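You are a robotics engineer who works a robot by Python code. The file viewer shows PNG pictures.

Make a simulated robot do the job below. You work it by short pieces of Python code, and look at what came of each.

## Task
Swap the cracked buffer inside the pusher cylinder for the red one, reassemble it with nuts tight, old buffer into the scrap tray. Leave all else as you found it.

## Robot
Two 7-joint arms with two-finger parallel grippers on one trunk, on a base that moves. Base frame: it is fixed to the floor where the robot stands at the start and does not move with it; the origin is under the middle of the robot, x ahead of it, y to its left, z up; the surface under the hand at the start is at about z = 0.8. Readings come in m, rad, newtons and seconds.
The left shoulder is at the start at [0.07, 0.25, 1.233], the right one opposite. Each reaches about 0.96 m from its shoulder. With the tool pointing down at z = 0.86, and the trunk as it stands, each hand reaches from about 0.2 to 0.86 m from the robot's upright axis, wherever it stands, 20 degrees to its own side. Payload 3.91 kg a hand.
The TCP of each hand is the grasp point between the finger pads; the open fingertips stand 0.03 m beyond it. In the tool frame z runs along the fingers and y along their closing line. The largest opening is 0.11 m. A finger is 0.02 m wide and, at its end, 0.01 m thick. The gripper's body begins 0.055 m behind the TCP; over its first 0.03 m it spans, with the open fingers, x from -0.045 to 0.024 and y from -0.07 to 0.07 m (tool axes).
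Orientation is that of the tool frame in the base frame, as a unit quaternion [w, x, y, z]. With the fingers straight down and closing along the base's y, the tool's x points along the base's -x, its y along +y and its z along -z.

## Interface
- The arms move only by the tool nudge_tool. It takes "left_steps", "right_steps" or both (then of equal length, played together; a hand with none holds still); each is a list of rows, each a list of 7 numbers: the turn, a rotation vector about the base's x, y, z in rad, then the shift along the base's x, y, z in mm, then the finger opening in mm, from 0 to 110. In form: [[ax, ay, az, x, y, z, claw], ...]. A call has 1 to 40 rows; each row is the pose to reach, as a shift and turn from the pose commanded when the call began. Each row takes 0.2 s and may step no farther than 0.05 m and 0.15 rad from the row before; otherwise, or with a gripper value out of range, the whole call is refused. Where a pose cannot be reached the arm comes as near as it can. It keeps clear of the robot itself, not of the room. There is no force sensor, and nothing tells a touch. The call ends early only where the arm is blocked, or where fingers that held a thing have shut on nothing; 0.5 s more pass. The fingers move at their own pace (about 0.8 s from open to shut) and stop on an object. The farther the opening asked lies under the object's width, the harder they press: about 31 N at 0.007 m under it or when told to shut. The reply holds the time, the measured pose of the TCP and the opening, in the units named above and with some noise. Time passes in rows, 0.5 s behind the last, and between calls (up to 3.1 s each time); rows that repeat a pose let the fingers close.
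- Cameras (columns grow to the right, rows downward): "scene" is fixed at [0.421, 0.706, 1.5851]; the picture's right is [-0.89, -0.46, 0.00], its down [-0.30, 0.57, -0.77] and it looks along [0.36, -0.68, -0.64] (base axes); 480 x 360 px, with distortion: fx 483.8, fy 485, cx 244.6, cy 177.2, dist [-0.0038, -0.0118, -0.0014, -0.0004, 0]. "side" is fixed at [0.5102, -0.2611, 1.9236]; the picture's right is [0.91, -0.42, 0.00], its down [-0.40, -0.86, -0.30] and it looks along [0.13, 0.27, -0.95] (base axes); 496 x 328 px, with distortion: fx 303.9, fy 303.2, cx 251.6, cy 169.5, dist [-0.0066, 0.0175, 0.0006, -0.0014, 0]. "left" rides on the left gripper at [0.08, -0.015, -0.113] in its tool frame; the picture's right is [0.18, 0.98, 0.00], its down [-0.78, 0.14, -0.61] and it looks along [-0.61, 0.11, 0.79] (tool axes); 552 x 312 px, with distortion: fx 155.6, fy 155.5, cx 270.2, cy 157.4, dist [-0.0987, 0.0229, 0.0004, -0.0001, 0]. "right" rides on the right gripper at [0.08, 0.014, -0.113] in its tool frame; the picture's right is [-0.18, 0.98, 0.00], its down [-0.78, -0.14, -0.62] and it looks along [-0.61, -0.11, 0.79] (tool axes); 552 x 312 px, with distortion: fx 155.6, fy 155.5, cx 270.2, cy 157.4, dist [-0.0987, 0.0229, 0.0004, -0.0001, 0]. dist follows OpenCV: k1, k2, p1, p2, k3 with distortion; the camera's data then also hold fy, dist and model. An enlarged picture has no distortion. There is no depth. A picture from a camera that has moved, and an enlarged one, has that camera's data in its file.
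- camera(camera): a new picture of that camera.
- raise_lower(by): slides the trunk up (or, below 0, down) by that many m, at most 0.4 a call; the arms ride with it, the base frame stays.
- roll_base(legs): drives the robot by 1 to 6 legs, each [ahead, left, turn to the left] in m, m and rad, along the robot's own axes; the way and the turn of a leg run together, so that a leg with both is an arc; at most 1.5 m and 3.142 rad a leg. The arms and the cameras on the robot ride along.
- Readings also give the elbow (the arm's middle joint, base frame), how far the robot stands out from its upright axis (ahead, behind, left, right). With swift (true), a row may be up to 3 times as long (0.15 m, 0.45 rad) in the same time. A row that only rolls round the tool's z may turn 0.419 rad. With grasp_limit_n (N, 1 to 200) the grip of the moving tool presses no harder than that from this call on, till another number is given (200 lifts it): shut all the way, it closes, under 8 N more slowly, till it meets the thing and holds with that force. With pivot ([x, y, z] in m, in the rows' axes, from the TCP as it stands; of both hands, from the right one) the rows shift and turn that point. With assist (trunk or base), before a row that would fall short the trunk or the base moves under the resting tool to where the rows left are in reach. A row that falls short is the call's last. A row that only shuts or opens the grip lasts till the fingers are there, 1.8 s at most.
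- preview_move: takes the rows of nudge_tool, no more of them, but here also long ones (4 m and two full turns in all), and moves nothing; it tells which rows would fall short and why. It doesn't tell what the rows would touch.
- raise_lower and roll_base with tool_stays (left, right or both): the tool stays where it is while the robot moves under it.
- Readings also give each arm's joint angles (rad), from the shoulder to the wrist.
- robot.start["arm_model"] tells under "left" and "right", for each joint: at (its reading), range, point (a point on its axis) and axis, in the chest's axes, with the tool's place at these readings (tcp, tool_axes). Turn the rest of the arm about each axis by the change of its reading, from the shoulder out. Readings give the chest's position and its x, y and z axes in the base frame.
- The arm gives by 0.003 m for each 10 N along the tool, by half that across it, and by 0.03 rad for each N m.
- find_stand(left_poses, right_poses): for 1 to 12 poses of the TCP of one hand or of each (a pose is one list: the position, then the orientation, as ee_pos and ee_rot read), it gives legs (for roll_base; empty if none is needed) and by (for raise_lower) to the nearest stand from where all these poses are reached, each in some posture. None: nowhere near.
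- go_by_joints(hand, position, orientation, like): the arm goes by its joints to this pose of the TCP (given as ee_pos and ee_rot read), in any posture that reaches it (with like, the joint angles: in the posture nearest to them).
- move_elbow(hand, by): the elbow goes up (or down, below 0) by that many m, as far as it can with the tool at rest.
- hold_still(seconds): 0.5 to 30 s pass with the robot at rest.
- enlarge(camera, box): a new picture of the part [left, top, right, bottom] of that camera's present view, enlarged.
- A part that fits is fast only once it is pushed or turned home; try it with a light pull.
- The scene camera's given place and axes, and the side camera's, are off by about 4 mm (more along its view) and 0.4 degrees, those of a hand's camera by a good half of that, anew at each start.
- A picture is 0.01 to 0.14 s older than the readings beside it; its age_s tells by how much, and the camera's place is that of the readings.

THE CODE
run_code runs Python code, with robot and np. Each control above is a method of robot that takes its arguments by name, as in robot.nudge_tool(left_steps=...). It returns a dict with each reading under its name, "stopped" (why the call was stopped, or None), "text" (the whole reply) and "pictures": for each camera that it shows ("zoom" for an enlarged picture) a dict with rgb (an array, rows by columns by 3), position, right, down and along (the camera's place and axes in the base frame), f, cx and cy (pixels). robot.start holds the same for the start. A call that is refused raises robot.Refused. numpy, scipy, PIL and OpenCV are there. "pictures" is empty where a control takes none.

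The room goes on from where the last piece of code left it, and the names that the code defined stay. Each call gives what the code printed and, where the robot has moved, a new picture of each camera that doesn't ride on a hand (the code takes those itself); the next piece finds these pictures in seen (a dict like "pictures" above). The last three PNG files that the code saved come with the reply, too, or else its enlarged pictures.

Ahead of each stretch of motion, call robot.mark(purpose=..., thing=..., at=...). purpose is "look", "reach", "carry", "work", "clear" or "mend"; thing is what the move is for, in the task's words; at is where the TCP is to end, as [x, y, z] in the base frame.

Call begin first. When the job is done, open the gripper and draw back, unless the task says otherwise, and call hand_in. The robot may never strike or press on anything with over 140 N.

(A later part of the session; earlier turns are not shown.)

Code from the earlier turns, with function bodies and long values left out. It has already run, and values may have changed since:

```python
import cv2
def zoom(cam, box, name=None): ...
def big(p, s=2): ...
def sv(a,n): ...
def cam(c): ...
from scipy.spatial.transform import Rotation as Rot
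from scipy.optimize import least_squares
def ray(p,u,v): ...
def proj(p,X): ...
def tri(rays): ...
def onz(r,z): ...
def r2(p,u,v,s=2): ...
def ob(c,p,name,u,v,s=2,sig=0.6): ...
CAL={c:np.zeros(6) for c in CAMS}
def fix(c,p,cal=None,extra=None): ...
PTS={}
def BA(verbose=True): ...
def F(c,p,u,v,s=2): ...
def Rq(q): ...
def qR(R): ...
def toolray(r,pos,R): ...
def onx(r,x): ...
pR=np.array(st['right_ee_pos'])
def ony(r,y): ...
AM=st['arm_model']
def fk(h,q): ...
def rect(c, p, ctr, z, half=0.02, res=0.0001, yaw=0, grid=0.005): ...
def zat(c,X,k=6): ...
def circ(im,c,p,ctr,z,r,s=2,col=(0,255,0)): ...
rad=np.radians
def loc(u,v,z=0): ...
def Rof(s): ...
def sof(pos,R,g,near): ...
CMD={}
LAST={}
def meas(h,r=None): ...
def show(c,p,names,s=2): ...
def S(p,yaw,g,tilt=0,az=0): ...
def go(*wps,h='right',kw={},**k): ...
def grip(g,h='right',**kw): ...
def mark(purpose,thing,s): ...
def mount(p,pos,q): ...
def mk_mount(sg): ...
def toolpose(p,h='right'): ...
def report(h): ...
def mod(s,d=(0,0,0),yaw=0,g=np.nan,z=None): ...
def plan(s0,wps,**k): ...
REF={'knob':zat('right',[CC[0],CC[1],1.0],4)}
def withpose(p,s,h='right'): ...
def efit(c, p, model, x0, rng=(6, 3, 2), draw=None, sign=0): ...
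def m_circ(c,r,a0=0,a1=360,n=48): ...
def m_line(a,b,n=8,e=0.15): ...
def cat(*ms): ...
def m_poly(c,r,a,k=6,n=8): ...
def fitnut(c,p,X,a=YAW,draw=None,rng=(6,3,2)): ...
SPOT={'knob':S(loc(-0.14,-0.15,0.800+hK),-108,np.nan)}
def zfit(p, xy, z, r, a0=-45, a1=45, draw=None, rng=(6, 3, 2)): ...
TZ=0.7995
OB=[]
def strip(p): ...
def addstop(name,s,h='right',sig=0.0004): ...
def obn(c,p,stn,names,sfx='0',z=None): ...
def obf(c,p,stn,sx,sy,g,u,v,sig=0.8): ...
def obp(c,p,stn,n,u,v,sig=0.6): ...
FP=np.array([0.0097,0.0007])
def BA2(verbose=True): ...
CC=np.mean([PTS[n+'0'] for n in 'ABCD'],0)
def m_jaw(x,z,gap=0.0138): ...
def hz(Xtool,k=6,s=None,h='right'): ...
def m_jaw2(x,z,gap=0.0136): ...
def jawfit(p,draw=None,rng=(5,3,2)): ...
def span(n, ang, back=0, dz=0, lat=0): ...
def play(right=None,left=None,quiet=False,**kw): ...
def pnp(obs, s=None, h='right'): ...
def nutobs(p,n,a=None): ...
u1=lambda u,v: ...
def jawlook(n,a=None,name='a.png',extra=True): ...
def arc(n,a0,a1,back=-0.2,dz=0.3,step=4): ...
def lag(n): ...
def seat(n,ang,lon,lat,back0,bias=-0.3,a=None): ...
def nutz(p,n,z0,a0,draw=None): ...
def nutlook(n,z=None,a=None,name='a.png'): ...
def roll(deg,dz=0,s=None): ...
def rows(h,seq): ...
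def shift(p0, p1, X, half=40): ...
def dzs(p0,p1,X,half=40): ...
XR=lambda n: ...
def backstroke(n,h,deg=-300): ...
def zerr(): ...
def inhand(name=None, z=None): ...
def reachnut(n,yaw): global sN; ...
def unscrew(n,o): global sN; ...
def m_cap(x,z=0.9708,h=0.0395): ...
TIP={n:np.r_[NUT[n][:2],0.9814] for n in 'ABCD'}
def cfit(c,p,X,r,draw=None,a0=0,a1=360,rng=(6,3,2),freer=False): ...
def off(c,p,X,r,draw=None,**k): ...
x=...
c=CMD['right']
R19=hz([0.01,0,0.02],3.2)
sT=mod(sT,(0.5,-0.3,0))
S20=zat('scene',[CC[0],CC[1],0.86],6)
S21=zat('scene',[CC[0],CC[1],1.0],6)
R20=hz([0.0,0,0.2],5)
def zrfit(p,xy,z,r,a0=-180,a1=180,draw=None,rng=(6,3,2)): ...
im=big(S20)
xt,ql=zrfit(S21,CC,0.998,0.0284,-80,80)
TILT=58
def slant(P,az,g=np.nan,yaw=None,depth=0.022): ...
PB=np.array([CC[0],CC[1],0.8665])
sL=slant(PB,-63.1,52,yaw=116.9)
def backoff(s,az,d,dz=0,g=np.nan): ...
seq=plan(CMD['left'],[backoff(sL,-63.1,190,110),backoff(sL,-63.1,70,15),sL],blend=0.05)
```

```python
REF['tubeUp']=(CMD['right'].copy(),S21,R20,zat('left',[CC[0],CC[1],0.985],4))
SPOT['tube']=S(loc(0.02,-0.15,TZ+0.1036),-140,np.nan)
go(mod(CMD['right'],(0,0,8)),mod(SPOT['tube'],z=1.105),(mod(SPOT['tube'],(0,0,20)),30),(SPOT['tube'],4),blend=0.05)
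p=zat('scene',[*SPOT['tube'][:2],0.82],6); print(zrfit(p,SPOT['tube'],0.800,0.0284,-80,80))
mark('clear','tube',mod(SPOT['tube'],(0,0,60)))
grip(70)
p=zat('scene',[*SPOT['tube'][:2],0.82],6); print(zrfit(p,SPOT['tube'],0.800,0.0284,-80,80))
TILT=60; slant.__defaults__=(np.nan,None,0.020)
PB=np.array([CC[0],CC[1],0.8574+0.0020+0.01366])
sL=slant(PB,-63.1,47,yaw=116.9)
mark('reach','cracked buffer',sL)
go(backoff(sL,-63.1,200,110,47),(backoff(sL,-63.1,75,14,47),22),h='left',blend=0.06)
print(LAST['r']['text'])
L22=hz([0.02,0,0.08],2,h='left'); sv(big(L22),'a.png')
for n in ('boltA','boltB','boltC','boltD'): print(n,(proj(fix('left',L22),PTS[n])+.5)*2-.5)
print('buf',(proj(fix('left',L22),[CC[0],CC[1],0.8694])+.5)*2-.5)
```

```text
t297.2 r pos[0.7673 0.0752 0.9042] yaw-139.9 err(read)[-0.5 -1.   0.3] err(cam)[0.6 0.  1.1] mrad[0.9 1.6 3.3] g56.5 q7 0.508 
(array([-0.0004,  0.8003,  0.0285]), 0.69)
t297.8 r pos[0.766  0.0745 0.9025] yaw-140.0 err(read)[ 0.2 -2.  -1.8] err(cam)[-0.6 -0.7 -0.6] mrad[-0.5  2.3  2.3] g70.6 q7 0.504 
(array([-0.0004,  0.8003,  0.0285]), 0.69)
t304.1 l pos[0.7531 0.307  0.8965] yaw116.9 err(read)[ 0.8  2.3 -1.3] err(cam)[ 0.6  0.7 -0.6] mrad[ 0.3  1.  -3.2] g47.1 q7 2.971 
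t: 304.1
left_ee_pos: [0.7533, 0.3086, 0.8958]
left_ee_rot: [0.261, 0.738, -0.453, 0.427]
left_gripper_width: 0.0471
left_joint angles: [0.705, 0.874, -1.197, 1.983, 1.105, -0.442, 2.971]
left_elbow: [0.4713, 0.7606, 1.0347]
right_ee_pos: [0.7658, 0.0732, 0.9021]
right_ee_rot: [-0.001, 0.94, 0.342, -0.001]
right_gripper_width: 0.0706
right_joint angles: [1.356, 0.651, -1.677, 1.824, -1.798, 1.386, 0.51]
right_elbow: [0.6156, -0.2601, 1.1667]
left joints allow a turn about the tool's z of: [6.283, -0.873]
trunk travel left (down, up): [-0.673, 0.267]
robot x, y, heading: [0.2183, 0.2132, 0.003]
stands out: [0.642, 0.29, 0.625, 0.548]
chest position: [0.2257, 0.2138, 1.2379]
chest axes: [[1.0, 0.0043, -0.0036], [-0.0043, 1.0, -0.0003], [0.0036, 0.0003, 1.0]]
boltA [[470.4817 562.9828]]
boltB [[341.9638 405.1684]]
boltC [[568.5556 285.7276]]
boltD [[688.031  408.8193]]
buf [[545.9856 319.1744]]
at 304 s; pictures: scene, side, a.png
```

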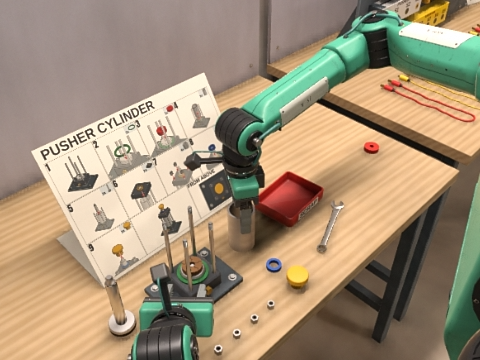

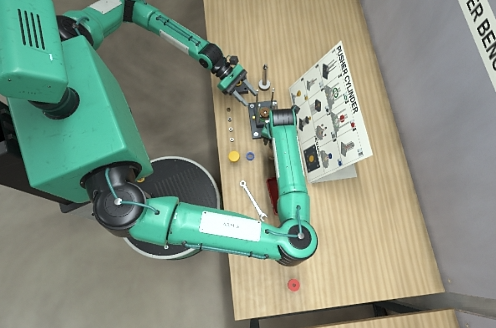

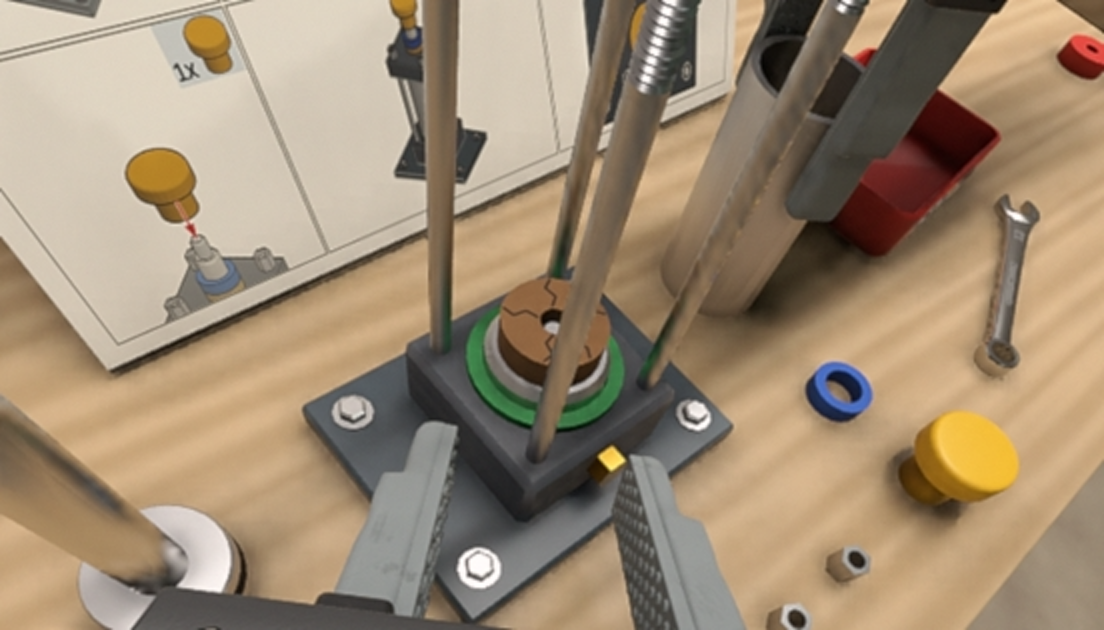

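```python
s=CMD['left']; FT=s[:3]+Rof(s).apply([[x*FP[0],y*(0.0471/2+FP[1]),0.0298] for x in(1,-1) for y in (1,-1)])
La=hz([0.0,0,0.03],4,h='left'); Sa=zat('scene',FT.mean(0),6); Da=zat('side',FT.mean(0),6)
out=[]
for c,p in (('left',La),('scene',Sa),('side',Da)):
    im=big(p); uv=(proj(fix(c,p),FT)+.5)*2-.5; print(c,np.round(uv))
    for u,v in uv: cv2.circle(im,(int(round(u)),int(round(v))),2,(255,0,0),-1)
    out.append(im)
for n in ('boltA','boltB','boltD'): print(n,(proj(fix('left',La),PTS[n])+.5)*2-.5)
sv(out[0],'a.png'); sv(out[1],'b.png'); sv(out[2],'c.png')
```

```text
left [[740. 290.]
 [367. 228.]
 [702. 410.]
 [354. 357.]]
scene [[641. 300.]
 [316. 299.]
 [643. 421.]
 [320. 420.]]
side [[462. 375.]
 [554. 270.]
 [439. 384.]
 [530. 281.]]
boltA [[403.4288 539.3111]]
boltB [[126.0131 198.6567]]
boltD [[873.0254 206.5375]]
at 304 s; pictures: a.png, b.png, c.png
```

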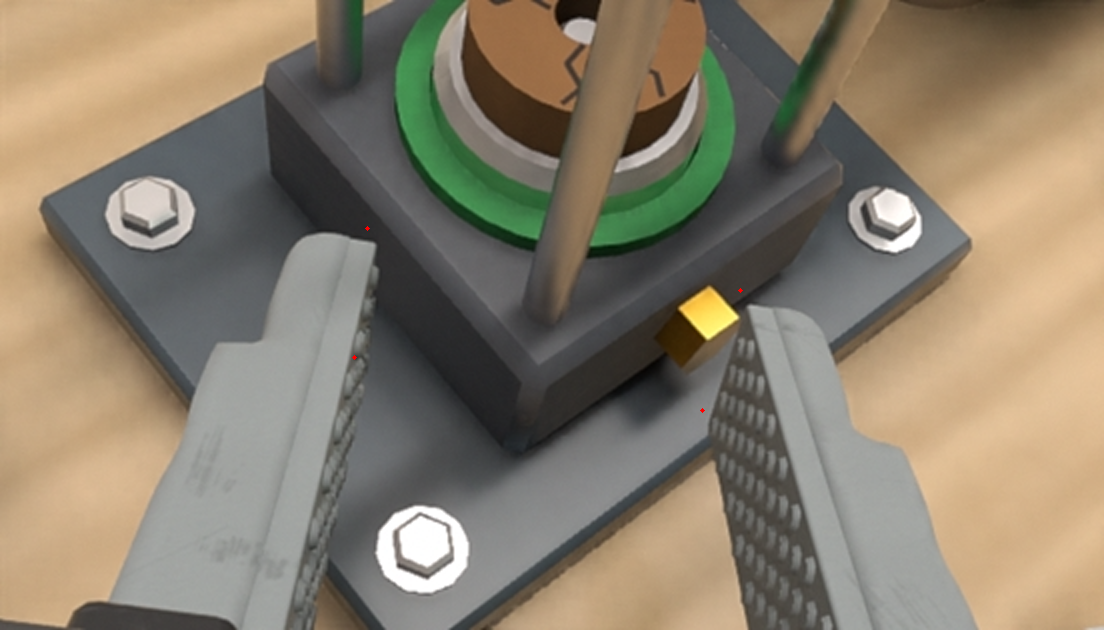

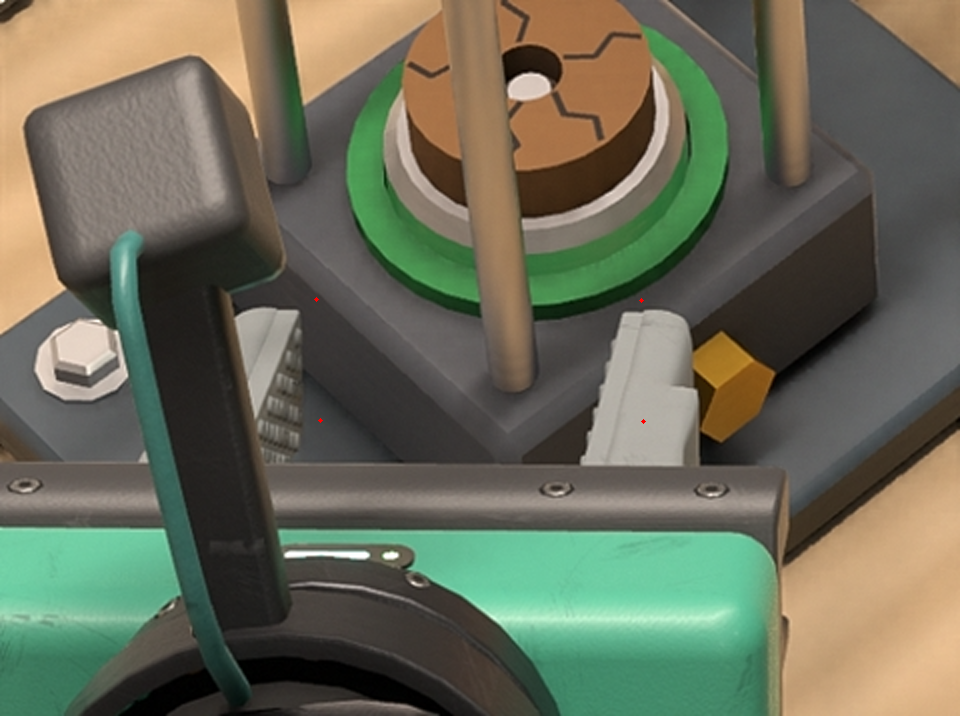

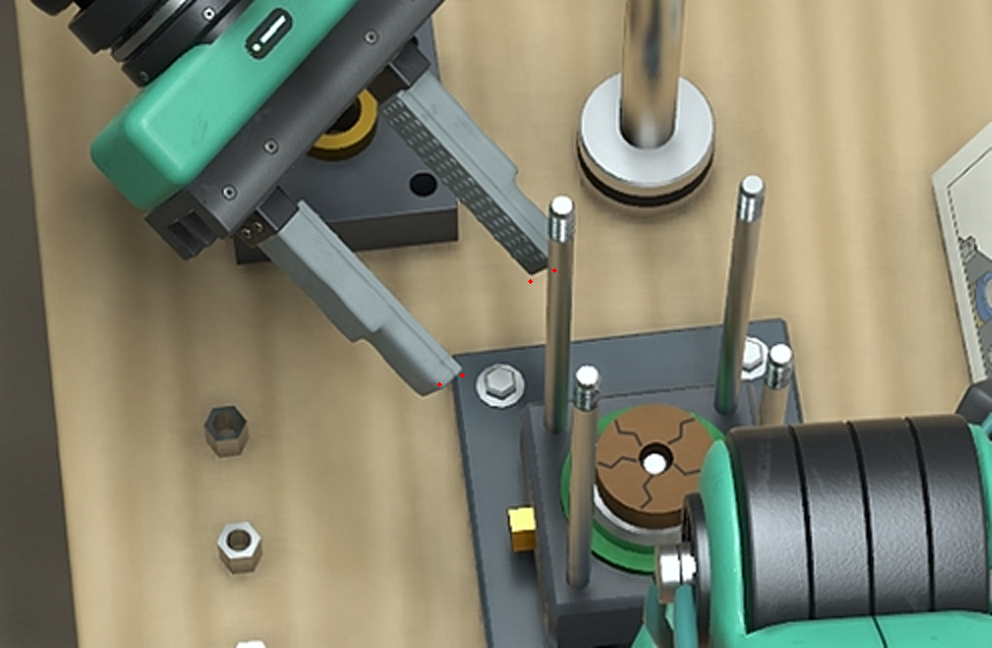

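```python
addstop('L22',s,'left',0.002)
for a in [(1,1,749,305),(1,-1,376,241),(-1,1,709,427)]: obf('left',La,'L22',a[0],a[1],47.1,*a[2:])
for a in [(1,1,622,313),(1,-1,298,311)]: obf('scene',Sa,'L22',a[0],a[1],47.1,*a[2:])
for a in [(1,1,462,369),(-1,-1,531,274)]: obf('side',Da,'L22',a[0],a[1],47.1,*a[2:])
for n,uv in dict(boltA=(423,542),boltB=(148,202),boltD=(890,210)).items(): obp('left',La,'L22',n,*uv)
obsL=[o for o in OB if o['st']=='L22']
def resL(x):
    ss=s+np.r_[x[6:],0]; r=[]
    for o in obsL:
        X=PTS[o['n']] if o['n'] else ss[:3]+Rof(ss).apply([o['fin'][0]*FP[0],o['fin'][1]*(o['fin'][2]/2+FP[1]),0.0298])
        q=fix('left',withpose(o['p'],ss,'left'),x[:6]) if o['c']=='left' else fix(o['c'],o['p'])
        r.append((proj(q,X)[0]-o['uv'])/o['sig'])
    return np.r_[np.concatenate(r),(x[:6]-CAL['left'])/np.r_[.002,.002,.002,.0015,.0015,.0015],x[6:]/np.r_[.003,.003,.003,.003,.003,.003]]
o=least_squares(resL,np.r_[CAL['left'],np.zeros(6)],x_scale=1e-3); print(o.x*1000,np.abs(o.fun).max())
CAL['left']=o.x[:6]; CMD['left'][:3]+=o.x[6:9]
go(backoff(sL,-63.1,25,2),h='left',v=14)
def bufoff(h,z=0.8694,name='a.png',X=None):
    X=[CC[0],CC[1],z] if X is None else X
    p=withpose(zat(h,X,4),CMD[h],h); im=big(p); r=off(h,p,X,0.02,im,rng=(8,4,2)); print('buffer',r); sv(im,name); return r[0]
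o_=bufoff('left'); sv(big(zat('side',[CC[0],CC[1],0.88],6)),'b.png'); sv(big(zat('scene',[CC[0],CC[1],0.88],5)),'c.png')
```

```text
[-1.6169 -1.8499  2.063   0.4906 -1.4293 -0.2639  1.4617  2.762  -0.6724  0.4716 -0.7016 -0.7695] 1.589928127697
t305.5 l pos[0.7746 0.2593 0.887 ] yaw117.0 err(read)[-0.1 -2.3  1.5] err(cam)[-0.5 -2.4  1.9] mrad[ 2.4  1.1 -3.3] g47.1 q7 2.862 
buffer (array([-0.68,  1.88]), 0.42)
at 306 s; pictures: scene, side, a.png, b.png, c.png
```

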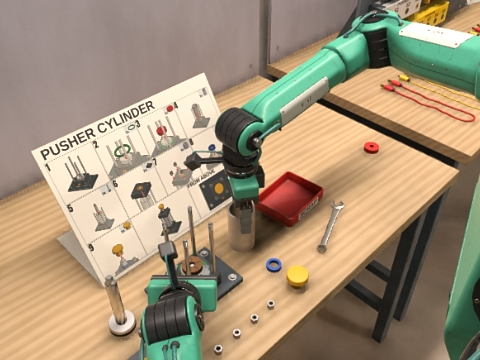

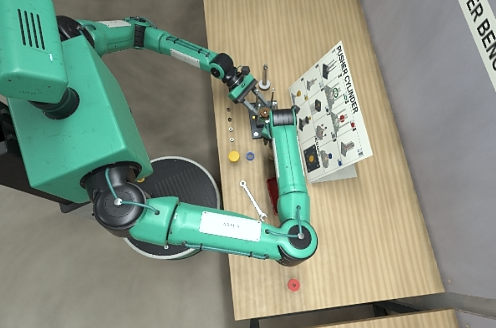

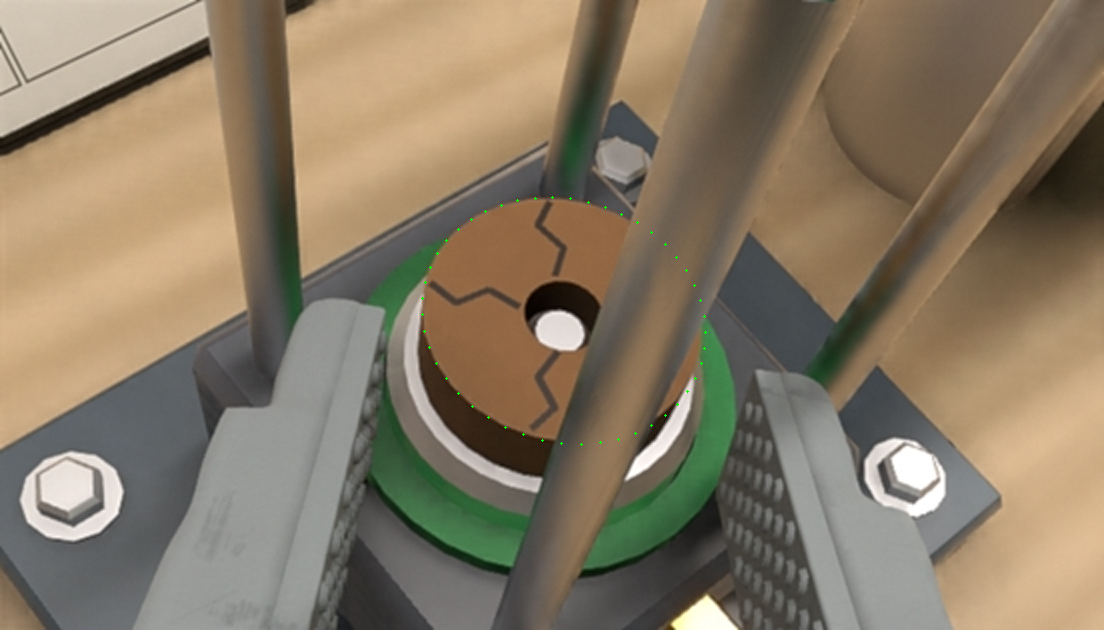

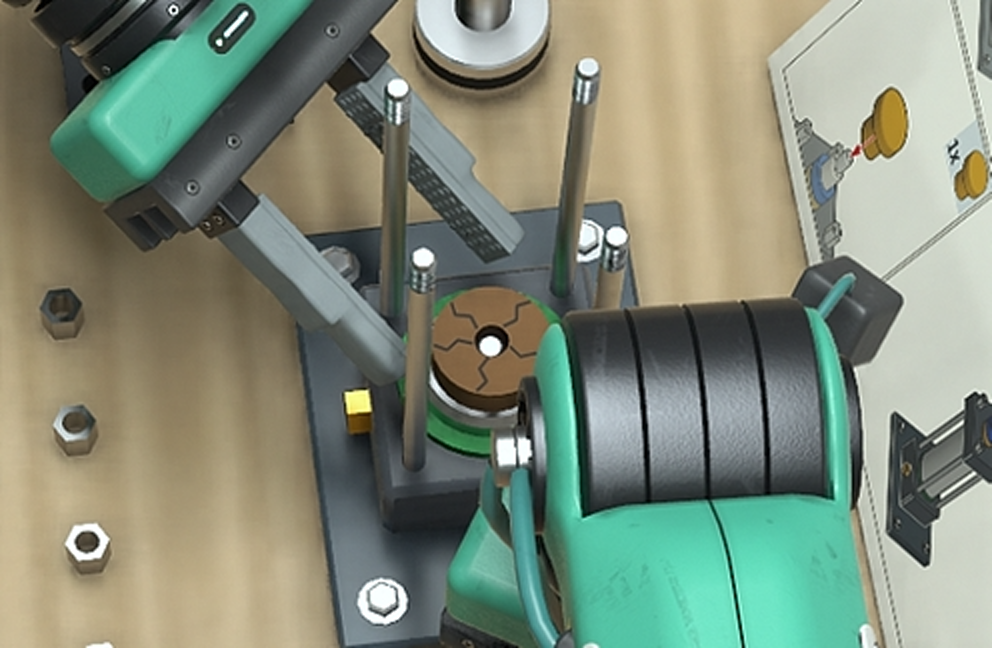

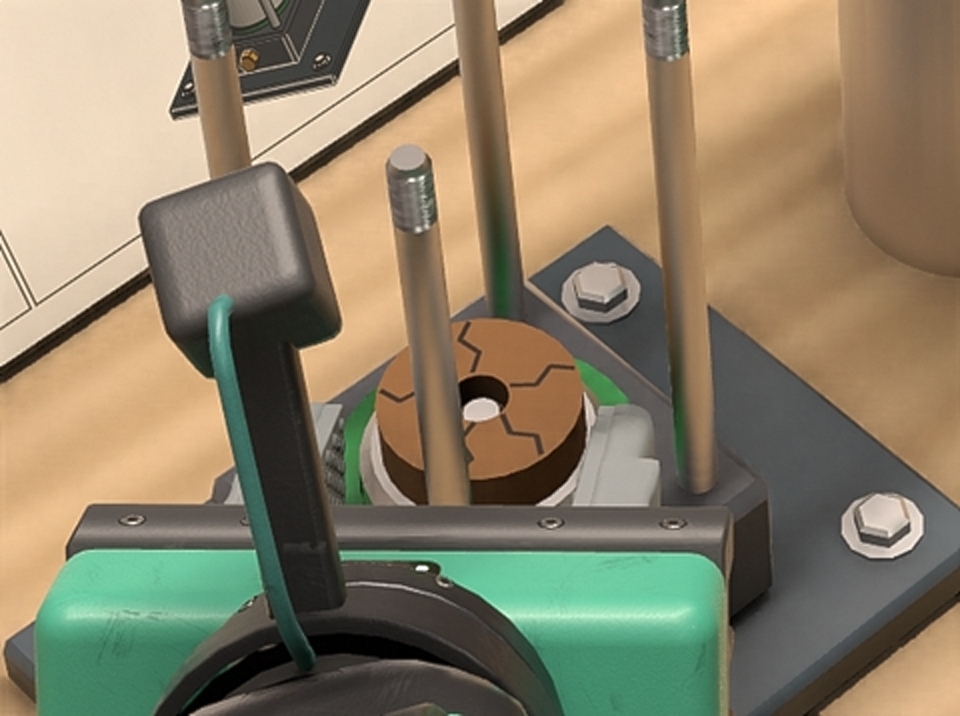

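```python
sL2=backoff(sL,-63.1,1,-0.6)
go(sL2,h='left',v=7)
o_=bufoff('left')
grip(0,h='left')
mark('carry','cracked buffer: take it out of the cylinder',S([0.66,0.56,1.03],0,0))
go(mod(sL2,(0,0,16)),h='left',v=4)
o_=bufoff('left',z=0.8854,name='b.png'); sv(big(zat('side',[CC[0],CC[1],0.88],6)),'c.png')
```

```text
t306.7 l pos[0.7856 0.2393 0.8836] yaw116.8 err(read)[-0.5 -2.   0. ] err(cam)[-0.4 -1.   1.2] mrad[-1.7  2.1 -0.2] g47.1 q7 2.798 
buffer (array([0.15, 1.95]), 0.5)
t307.7 l pos[0.7845 0.237  0.8841] yaw117.0 err(read)[-0.5 -1.9  0.5] err(cam)[-1.5 -3.3  1.7] mrad[ 1.7  1.4 -0.8] g38.3 q7 2.801 
t309.3 l pos[0.7847 0.2365 0.8998] yaw117.0 err(read)[-2.3 -1.8  0.4] err(cam)[-1.2 -3.8  1.3] mrad[1.3 0.4 0.6] g38.3 q7 2.791 
buffer (array([-0.88,  1.68]), 0.5)
at 309 s; pictures: scene, side, a.png, b.png, c.png
```

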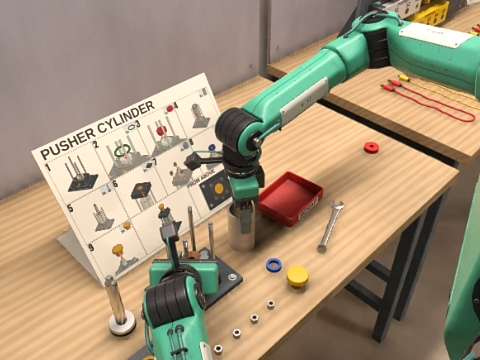

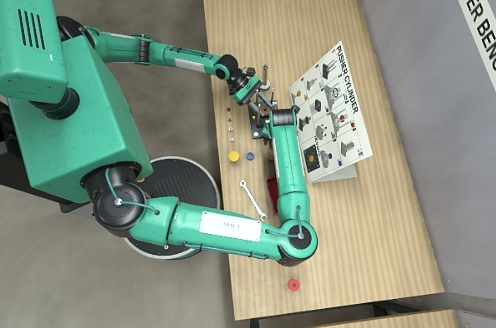

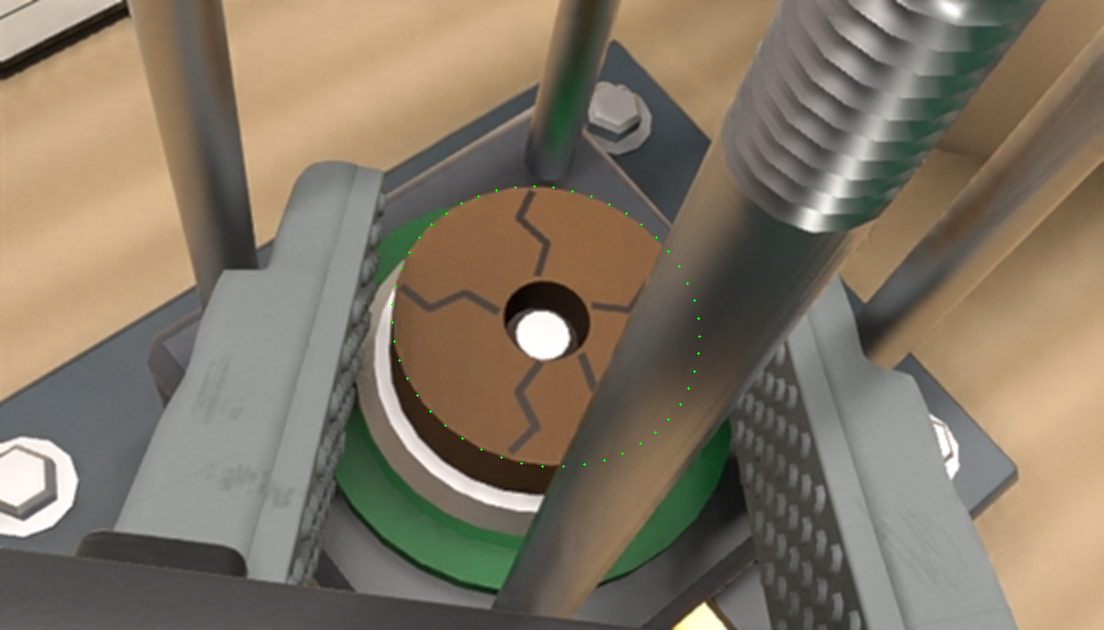

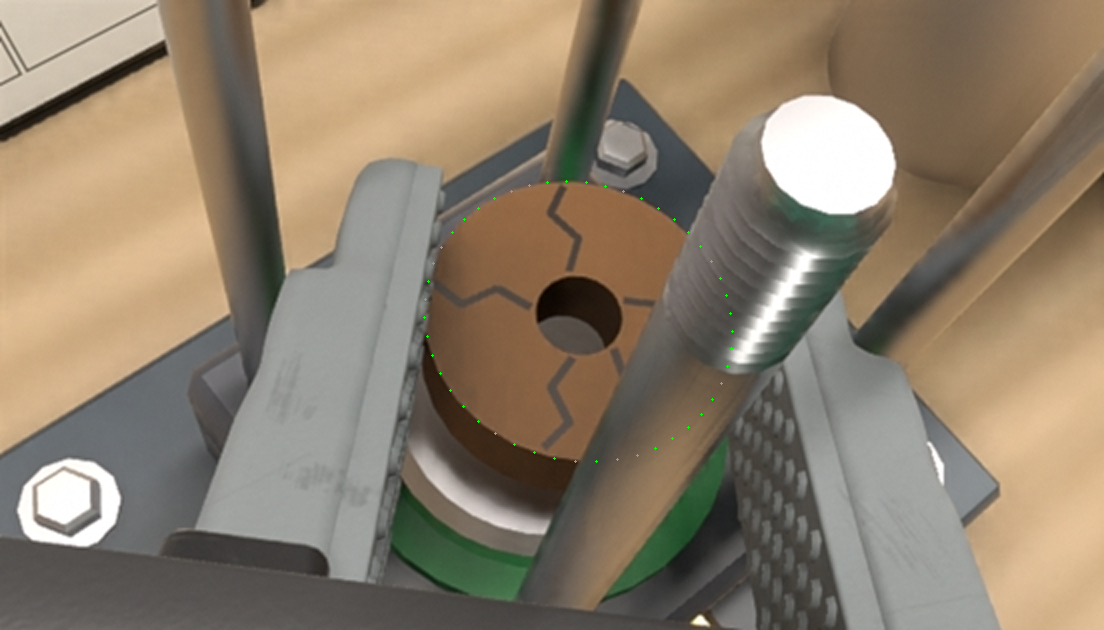

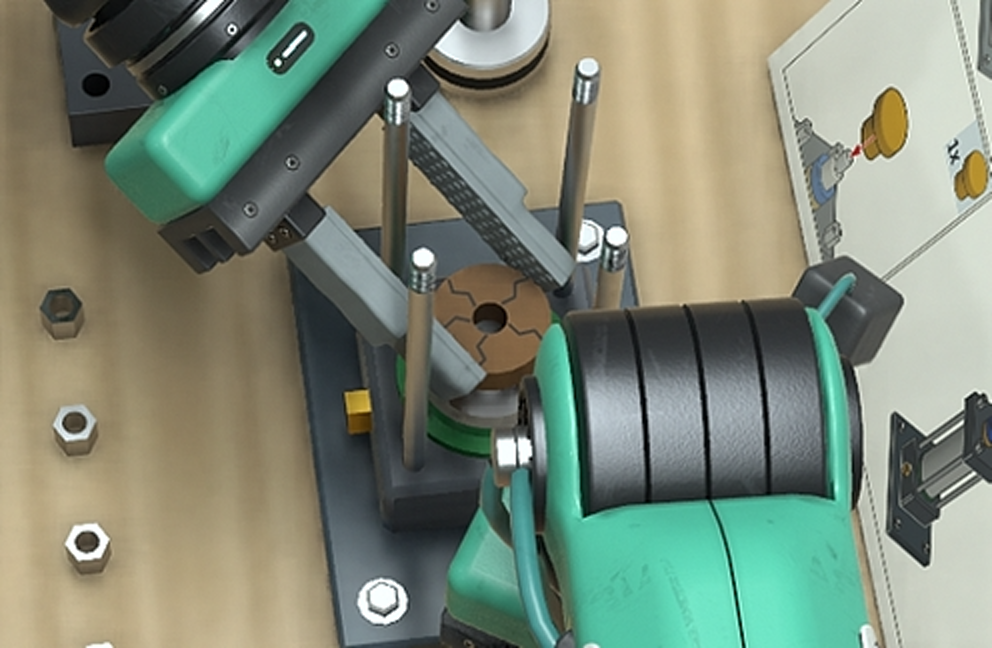

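```python
parkL=slant([0.745,0.635,1.08],-63.1,yaw=116.9)
mark('carry','cracked buffer: take it out of the cylinder',parkL)
up=backoff(sL2,-63.1,4)
go((mod(up,(0,0,40)),12),(mod(up,(0,0,130)),18),mod(up,(0,0,185)),parkL,h='left',blend=0.04)
S23=zat('scene',[CC[0],CC[1],0.86],6); im=big(S23); print('pin',zrfit(S23,CC,0.8646,0.0039,draw=im,rng=(3,2))); sv(im,'a.png')
RED=PTS['red'].copy()
for c in ('scene','side'):
    p=zat(c,RED,6); print(c,cfit(c,p,[RED[0],RED[1],0.8118],0.02,freer=True))
sv(big(zat('left',[CC[0],CC[1],0.93],5)),'b.png')
AZR=-10
sRd=slant([RED[0],RED[1],TZ+0.002+0.01366],AZR,54)
c=CMD['right']
seq=plan(c,[(mod(c,(0,0,50)),22),mod(c,z=1.0),backoff(sRd,AZR,35,110,54),(backoff(sRd,AZR,8,22,54),20)],blend=0.04); print(len(seq))
print(robot.preview_move(right_steps=rows('right',seq))['text'])
```

```text
t314.5 l pos[0.7366 0.647  1.0908] yaw117.0 err(read)[-0.5 -1.8  0.7] err(cam)[-0.6 -3.4  0.8] mrad[0.9 0.3 0.6] g38.3 q7 2.302 
pin (array([0.0002, 0.865 , 0.0035]), 0.92)
scene (array([ 0.6104, -0.3863,  0.0199]), 0.94)
side (array([ 0.6104, -0.3871,  0.02  ]), 0.88)
22
every row is in reach
at 314 s; pictures: scene, side, a.png, b.png
```

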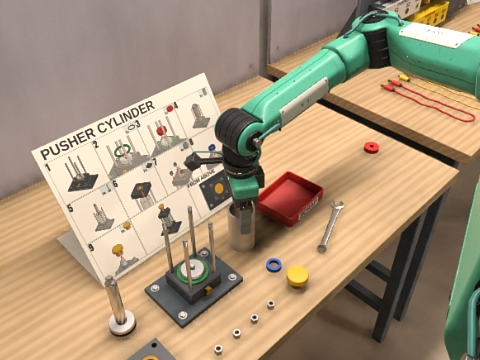

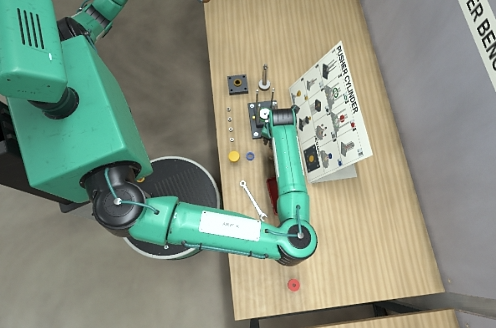

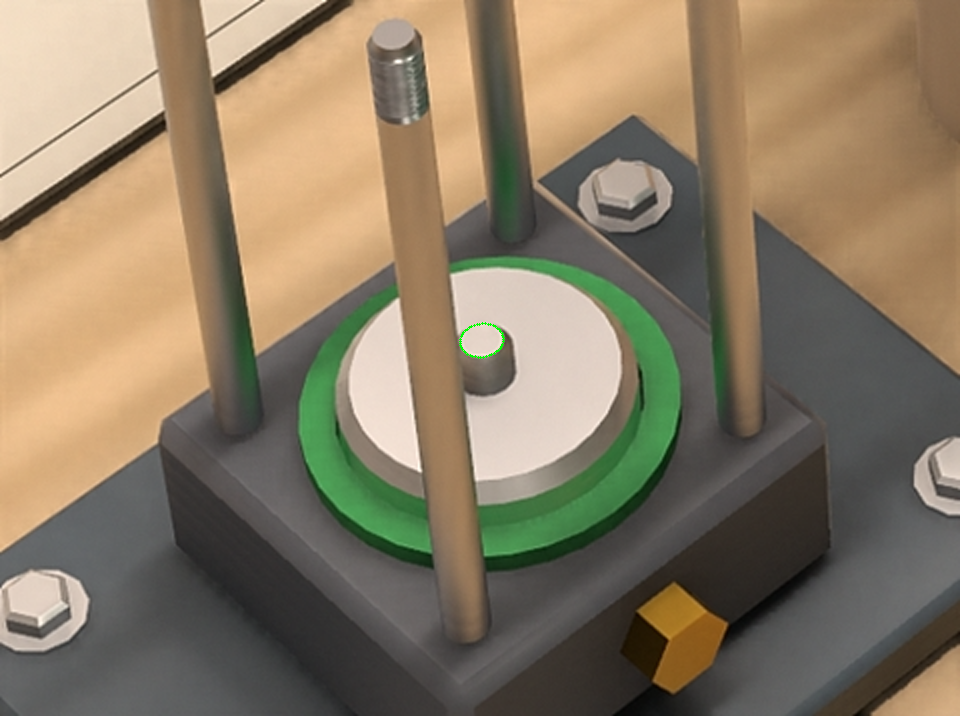

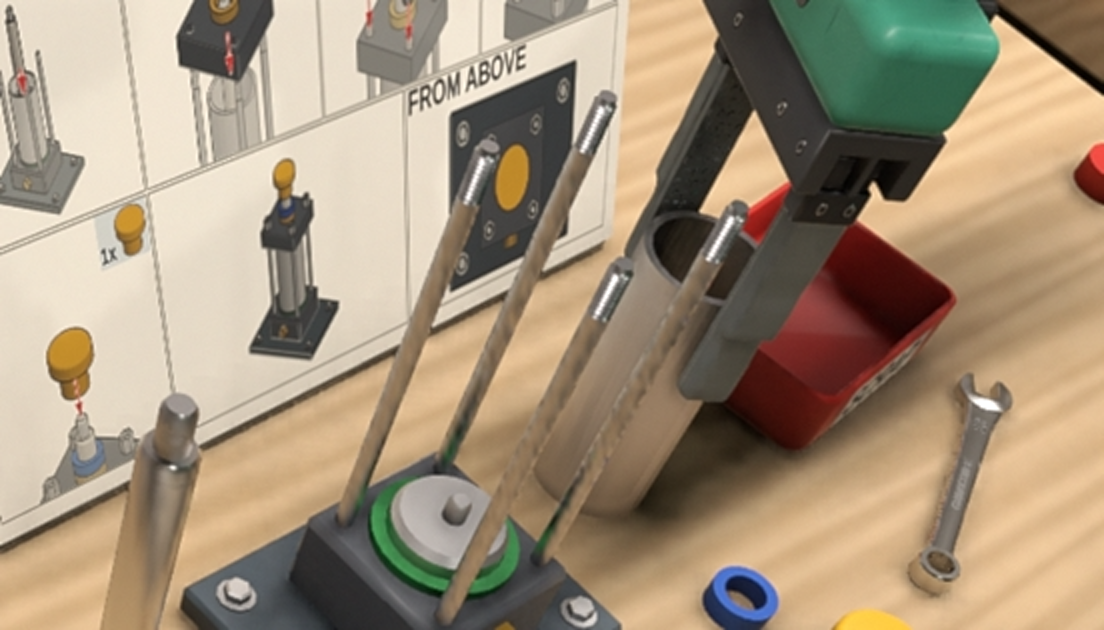

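```python
mark('reach','red buffer',sRd)
play(right=seq); print(LAST['r']['right_joint angles'],LAST['r']['right_elbow'])
RED=np.array([0.6104,-0.3870,0.8116])
o_=bufoff('right',X=RED)
def tips(c,h='right',k=6,name=None):
    s=CMD[h]; g=LAST['r'][h+'_gripper_width']; FT=s[:3]+Rof(s).apply([[x*FP[0],y*(g/2+FP[1]),0.0298] for x in(1,-1) for y in (1,-1)])
    p=zat(c,FT.mean(0),k); im=big(p); uv=(proj(fix(c,p),FT)+.5)*2-.5; print(c,np.round(uv).tolist())
    for u,v in uv: cv2.circle(im,(int(round(u)),int(round(v))),2,(0,255,255),-1)
    if name: sv(im,name)
    return p
tips('scene',name='b.png'); tips('side',name='c.png');
```

```text
t319.8 r pos[ 0.5857 -0.3848  0.8475] yaw-189.9 err(read)[-1.9 -1.  -0.9] err(cam)[ 0.1 -2.   0.4] mrad[1.5 1.3 2.3] g55.8 q7 0.023 
[2.29, 2.512, -2.557, 1.99, -2.316, 0.365, 0.023] [0.0671, -0.2812, 1.015]
buffer (array([1.73, 0.92]), 0.98)
scene [[520.0, 257.0], [404.0, 375.0], [547.0, 332.0], [432.0, 452.0]]
side [[551.0, 427.0], [490.0, 218.0], [510.0, 431.0], [450.0, 225.0]]
at 320 s; pictures: scene, side, a.png, b.png, c.png
```

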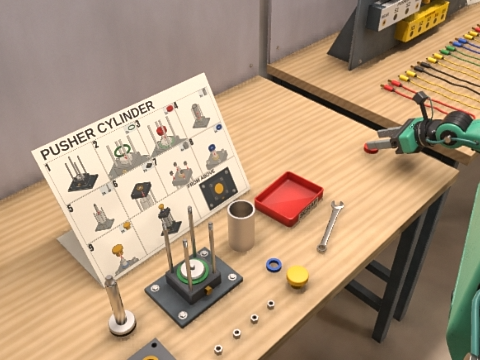

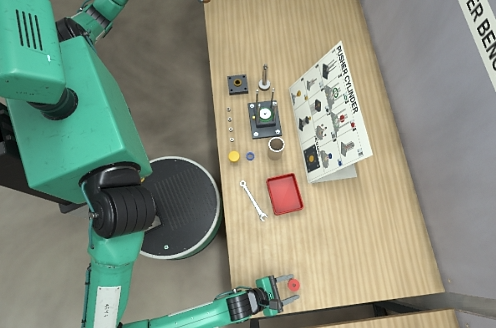

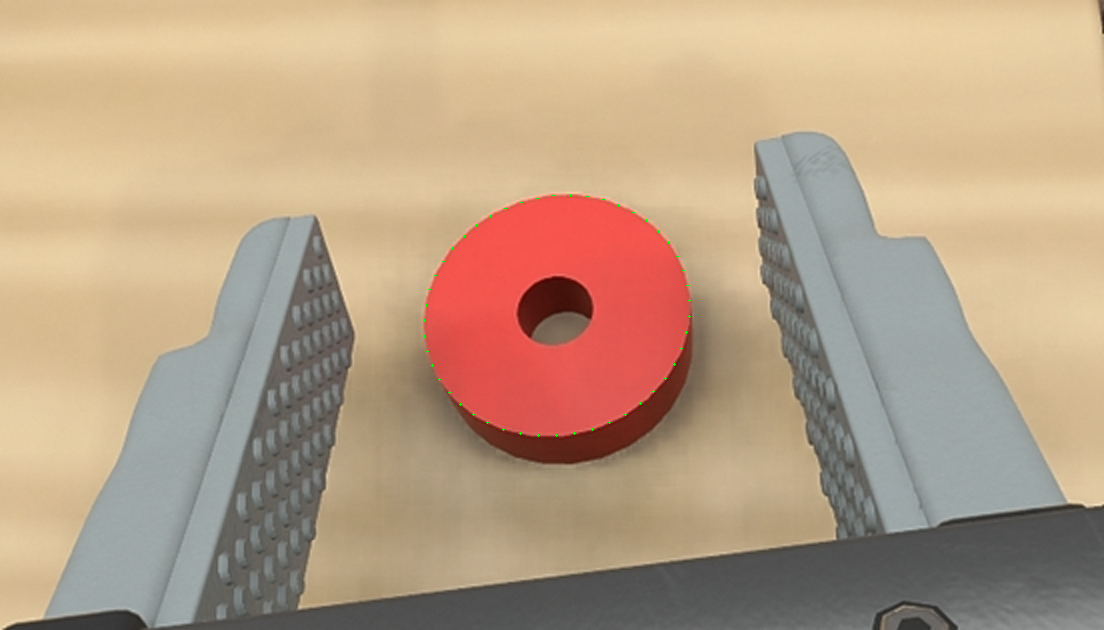

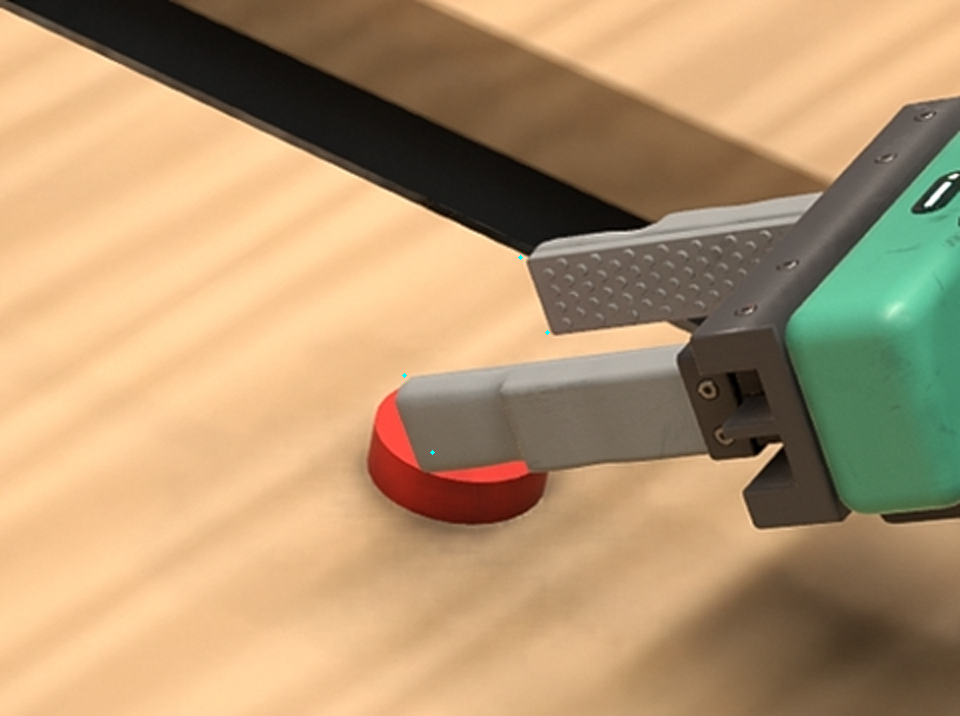

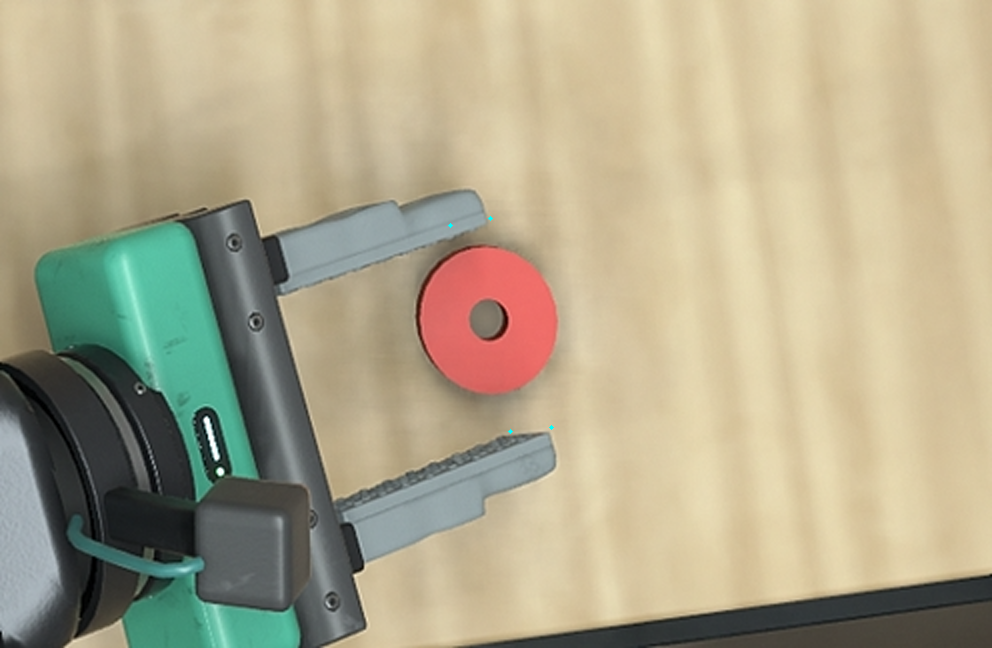

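```python
sRd=mod(sRd,(1.5,0.9,0.3))
go(mod(sRd,(-1,0,6)),(sRd,3),v=8)
grip(0)
pR=withpose(zat('right',RED,4),CMD['right']); im=big(pR)
x,ql=efit('right',pR,lambda x:cat(m_circ(x,0.02),m_circ(x,0.0057,n=24)),RED+[.0015,.001,0],draw=im); print(x,ql); sv(im,'a.png')
BT=Rof(CMD['right']).inv().apply(x-CMD['right'][:3]); print('red top in tool',BT*1000)
REF['red']=pR
tips('scene',name='b.png')
AZ=26.9
def holdat(P,az=AZ):
    s=S([0,0,0],az-180,np.nan,TILT,az); s[:3]=np.array(P)-Rof(s).apply(BT); return s
sB=holdat([CC[0],CC[1],0.8694]); print(sB-slant(PB,AZ))
seq=plan(CMD['right'],[(mod(sRd,(0,0,25)),12),mod(sRd,(25,20,190)),backoff(sB,AZ,3,195),(backoff(sB,AZ,2,135),18)],blend=0.06); print(len(seq))
print(robot.preview_move(right_steps=rows('right',seq))['text'])
```

```text
Traceback (most recent call last):
  File "code69", line 3, in <module>
    go(mod(sRd,(-1,0,6)),(sRd,3),v=8)
    ~~^^^^^^^^^^^^^^^^^^^^^^^^^^^^^^^
  File "code16", line 64, in go
    def go(*wps,h='right',kw={},**k): return play(**{h:plan(CMD[h],wps,**k)},**kw)
                                             ~~~~^^^^^^^^^^^^^^^^^^^^^^^^^^^^^^^^^
  File "code35", line 10, in play
    if 'every row is in reach' not in t: raise RuntimeError('preview: '+t)
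                                         ^^^^^^^^^^^^^^^^^^^^^^^^^^^^^^^^^
RuntimeError: preview: right hand would fall short: row 3, 4, 5 (row 3: joint 2, 3 at its end (1 is at the shoulder); short by 0.008 m and 0.0 rad; another posture of the arm reaches the last pose; with assist the robot looks for a place from which the rows are in reach)
at 320 s; pictures: scene, side
```

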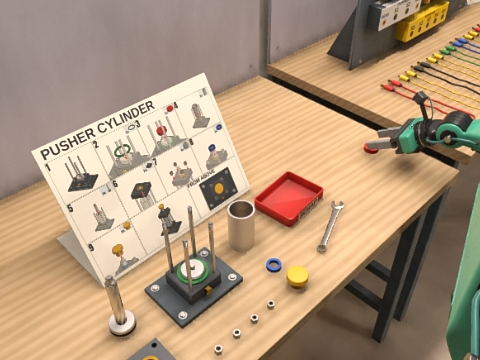

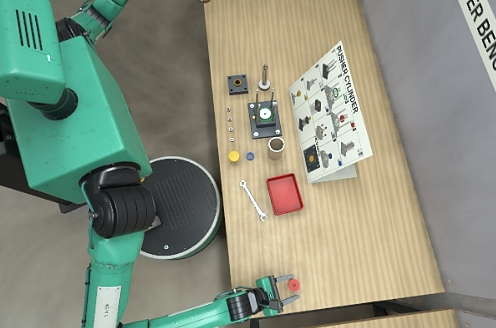

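```python
def chest():
    r=LAST['r']; return np.array(r['chest position']),np.array(r['chest axes']).T
def ik(h,s,q0,ez=None):
    cp,cR=chest(); Rt=Rof(s).as_matrix(); rg=np.array(AM[h]['range'])
    def res(q):
        p,R,P=fk(h,q); r=[(cp+cR@p-s[:3])*100,Rot.from_matrix(cR@R@Rt.T).as_rotvec()*20,(q-q0)*0.02]
        if ez is not None: r.append([((cp+cR@P[3])[2]-ez)*10])
        return np.concatenate(r)
    o=least_squares(res,q0); return o.x,cp+cR@fk(h,o.x)[2][3]
q=np.array(LAST['r']['right_joint angles'])
for ez in np.arange(1.015,1.32,0.04):
    q,el=ik('right',sRd,q,ez); print(np.round(q,2),el)
q=np.array(LAST['r']['right_joint angles'])
for ez in np.arange(0.99,0.88,-0.03):
    q,el=ik('right',sRd,q,ez); print(np.round(q,2),el)
for az in (-30,-20,0,10):
    s=mod(slant([RED[0],RED[1],TZ+0.002+0.01366],az,54),(1.5,.9,.3))
    print(az,robot.preview_move(right_steps=rows('right',plan(CMD['right'],[s],v=8)))['text'])
```

```text
[ 2.32  2.46 -2.65  1.93 -2.46  0.31  0.17] [ 0.0793 -0.2965  1.015 ]
[ 2.23  2.33 -2.7   1.93 -2.86  0.23  0.68] [ 0.0883 -0.3321  1.0549]
[ 2.14  2.21 -2.74  1.93 -3.42  0.23  1.35] [ 0.1061 -0.3638  1.0949]
[ 2.04  2.07 -2.76  1.93 -3.83  0.31  1.88] [ 0.133  -0.3914  1.135 ]
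[ 1.9   1.93 -2.75  1.93 -4.03  0.42  2.21] [ 0.1702 -0.4142  1.175 ]
[ 1.62  1.77 -2.62  1.93 -4.12  0.58  2.44] [ 0.2213 -0.4308  1.215 ]
[ 0.1   1.66 -1.27  1.93 -4.14  0.77  2.64] [ 0.2943 -0.4366  1.2542]
[-1.15  2.02 -0.38  1.93 -4.04  1.15  2.97] [ 0.4515 -0.3987  1.288 ]
[ 2.38  2.54 -2.61  1.93 -2.31  0.37 -0.04] [ 0.0784 -0.2722  0.99  ]
[ 2.45  2.64 -2.56  1.93 -2.21  0.47 -0.23] [ 0.0826 -0.2405  0.96  ]
[ 2.53  2.74 -2.5   1.93 -2.16  0.58 -0.39] [ 0.0938 -0.2056  0.93  ]
[ 2.62  2.85 -2.42  1.93 -2.14  0.7  -0.53] [ 0.1144 -0.1665  0.9   ]
-30 right hand would fall short: row 3, 4, 5, 6, 7 (row 3: joint 2, 3 at its end (1 is at the shoulder); short by 0.007 m and 0.07 rad; another posture of the arm reaches the last pose; with assist the robot looks for a place from which the rows are in reach)
-20 right hand would fall short: row 2, 3, 4, 5 (row 2: joint 2, 3 at its end (1 is at the shoulder); short by 0.004 m and 0.017 rad; another posture of the arm reaches the last pose; with assist the robot looks for a place from which the rows are in reach)
0 every row is in reach
10 every row is in reach
at 320 s; pictures: scene, side
```

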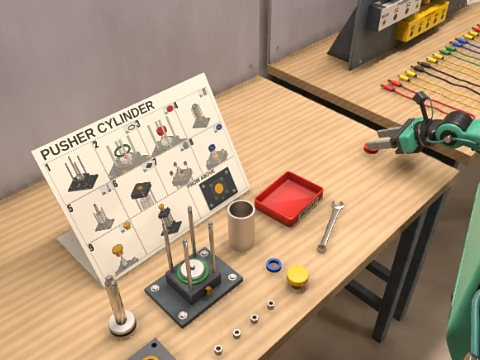

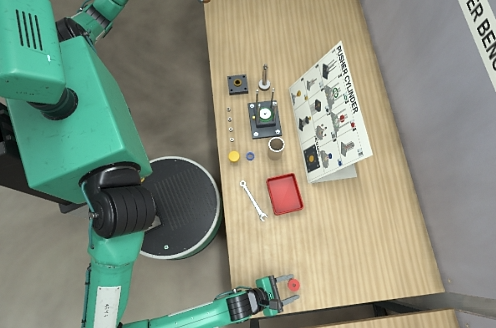

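```python
AZR=5; AZ=26.9
sRd=mod(slant([RED[0],RED[1],TZ+0.002+0.01366],AZR),(1.5,.9,.3))
seq=plan(CMD['right'],[mod(sRd,(-1,0,7)),(sRd,3)],v=8)
sB=slant(PB,AZ)
seq2=plan(mod(sRd,g=54),[(mod(sRd,(0,0,25)),12),mod(sRd,(45,20,170)),backoff(sB,AZ,3,195),(backoff(sB,AZ,2,135),18),sB],blend=0.06)
t=robot.preview_move(right_steps=rows('right',seq+seq2[1::2]+seq2[-1:]))['text']; print(t)
assert 'every row' in t
play(right=seq)
o_=bufoff('right',X=RED)
grip(0)
pR=withpose(zat('right',RED,4),CMD['right']); im=big(pR)
x,ql=efit('right',pR,lambda x:cat(m_circ(x,0.02),m_circ(x,0.0057,n=24)),RED+[.0015,.001,0],draw=im); print(x,ql); sv(im,'a.png')
BT=Rof(CMD['right']).inv().apply(x-CMD['right'][:3]); print('red top in tool',BT*1000)
REF['red']=pR
tips('scene',name='b.png')
def holdat(P,az=AZ):
    s=S([0,0,0],az-180,np.nan,TILT,az); s[:3]=np.array(P)-Rof(s).apply(BT); return s
sB=holdat([CC[0],CC[1],0.8694]); print(sB-slant(PB,AZ))
```

```text
right hand would fall short: row 15, 16, 20, 21, 22, 23 (row 15: joint 3, 5 at its end (1 is at the shoulder); short by 0.059 m and 0.035 rad; another posture of the arm reaches the last pose; with assist the robot looks for a place from which the rows are in reach)
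Traceback (most recent call last):
  File "code71", line 8, in <module>
    assert 'every row' in t
           ^^^^^^^^^^^^^^^^
AssertionError
at 320 s; pictures: scene, side
```

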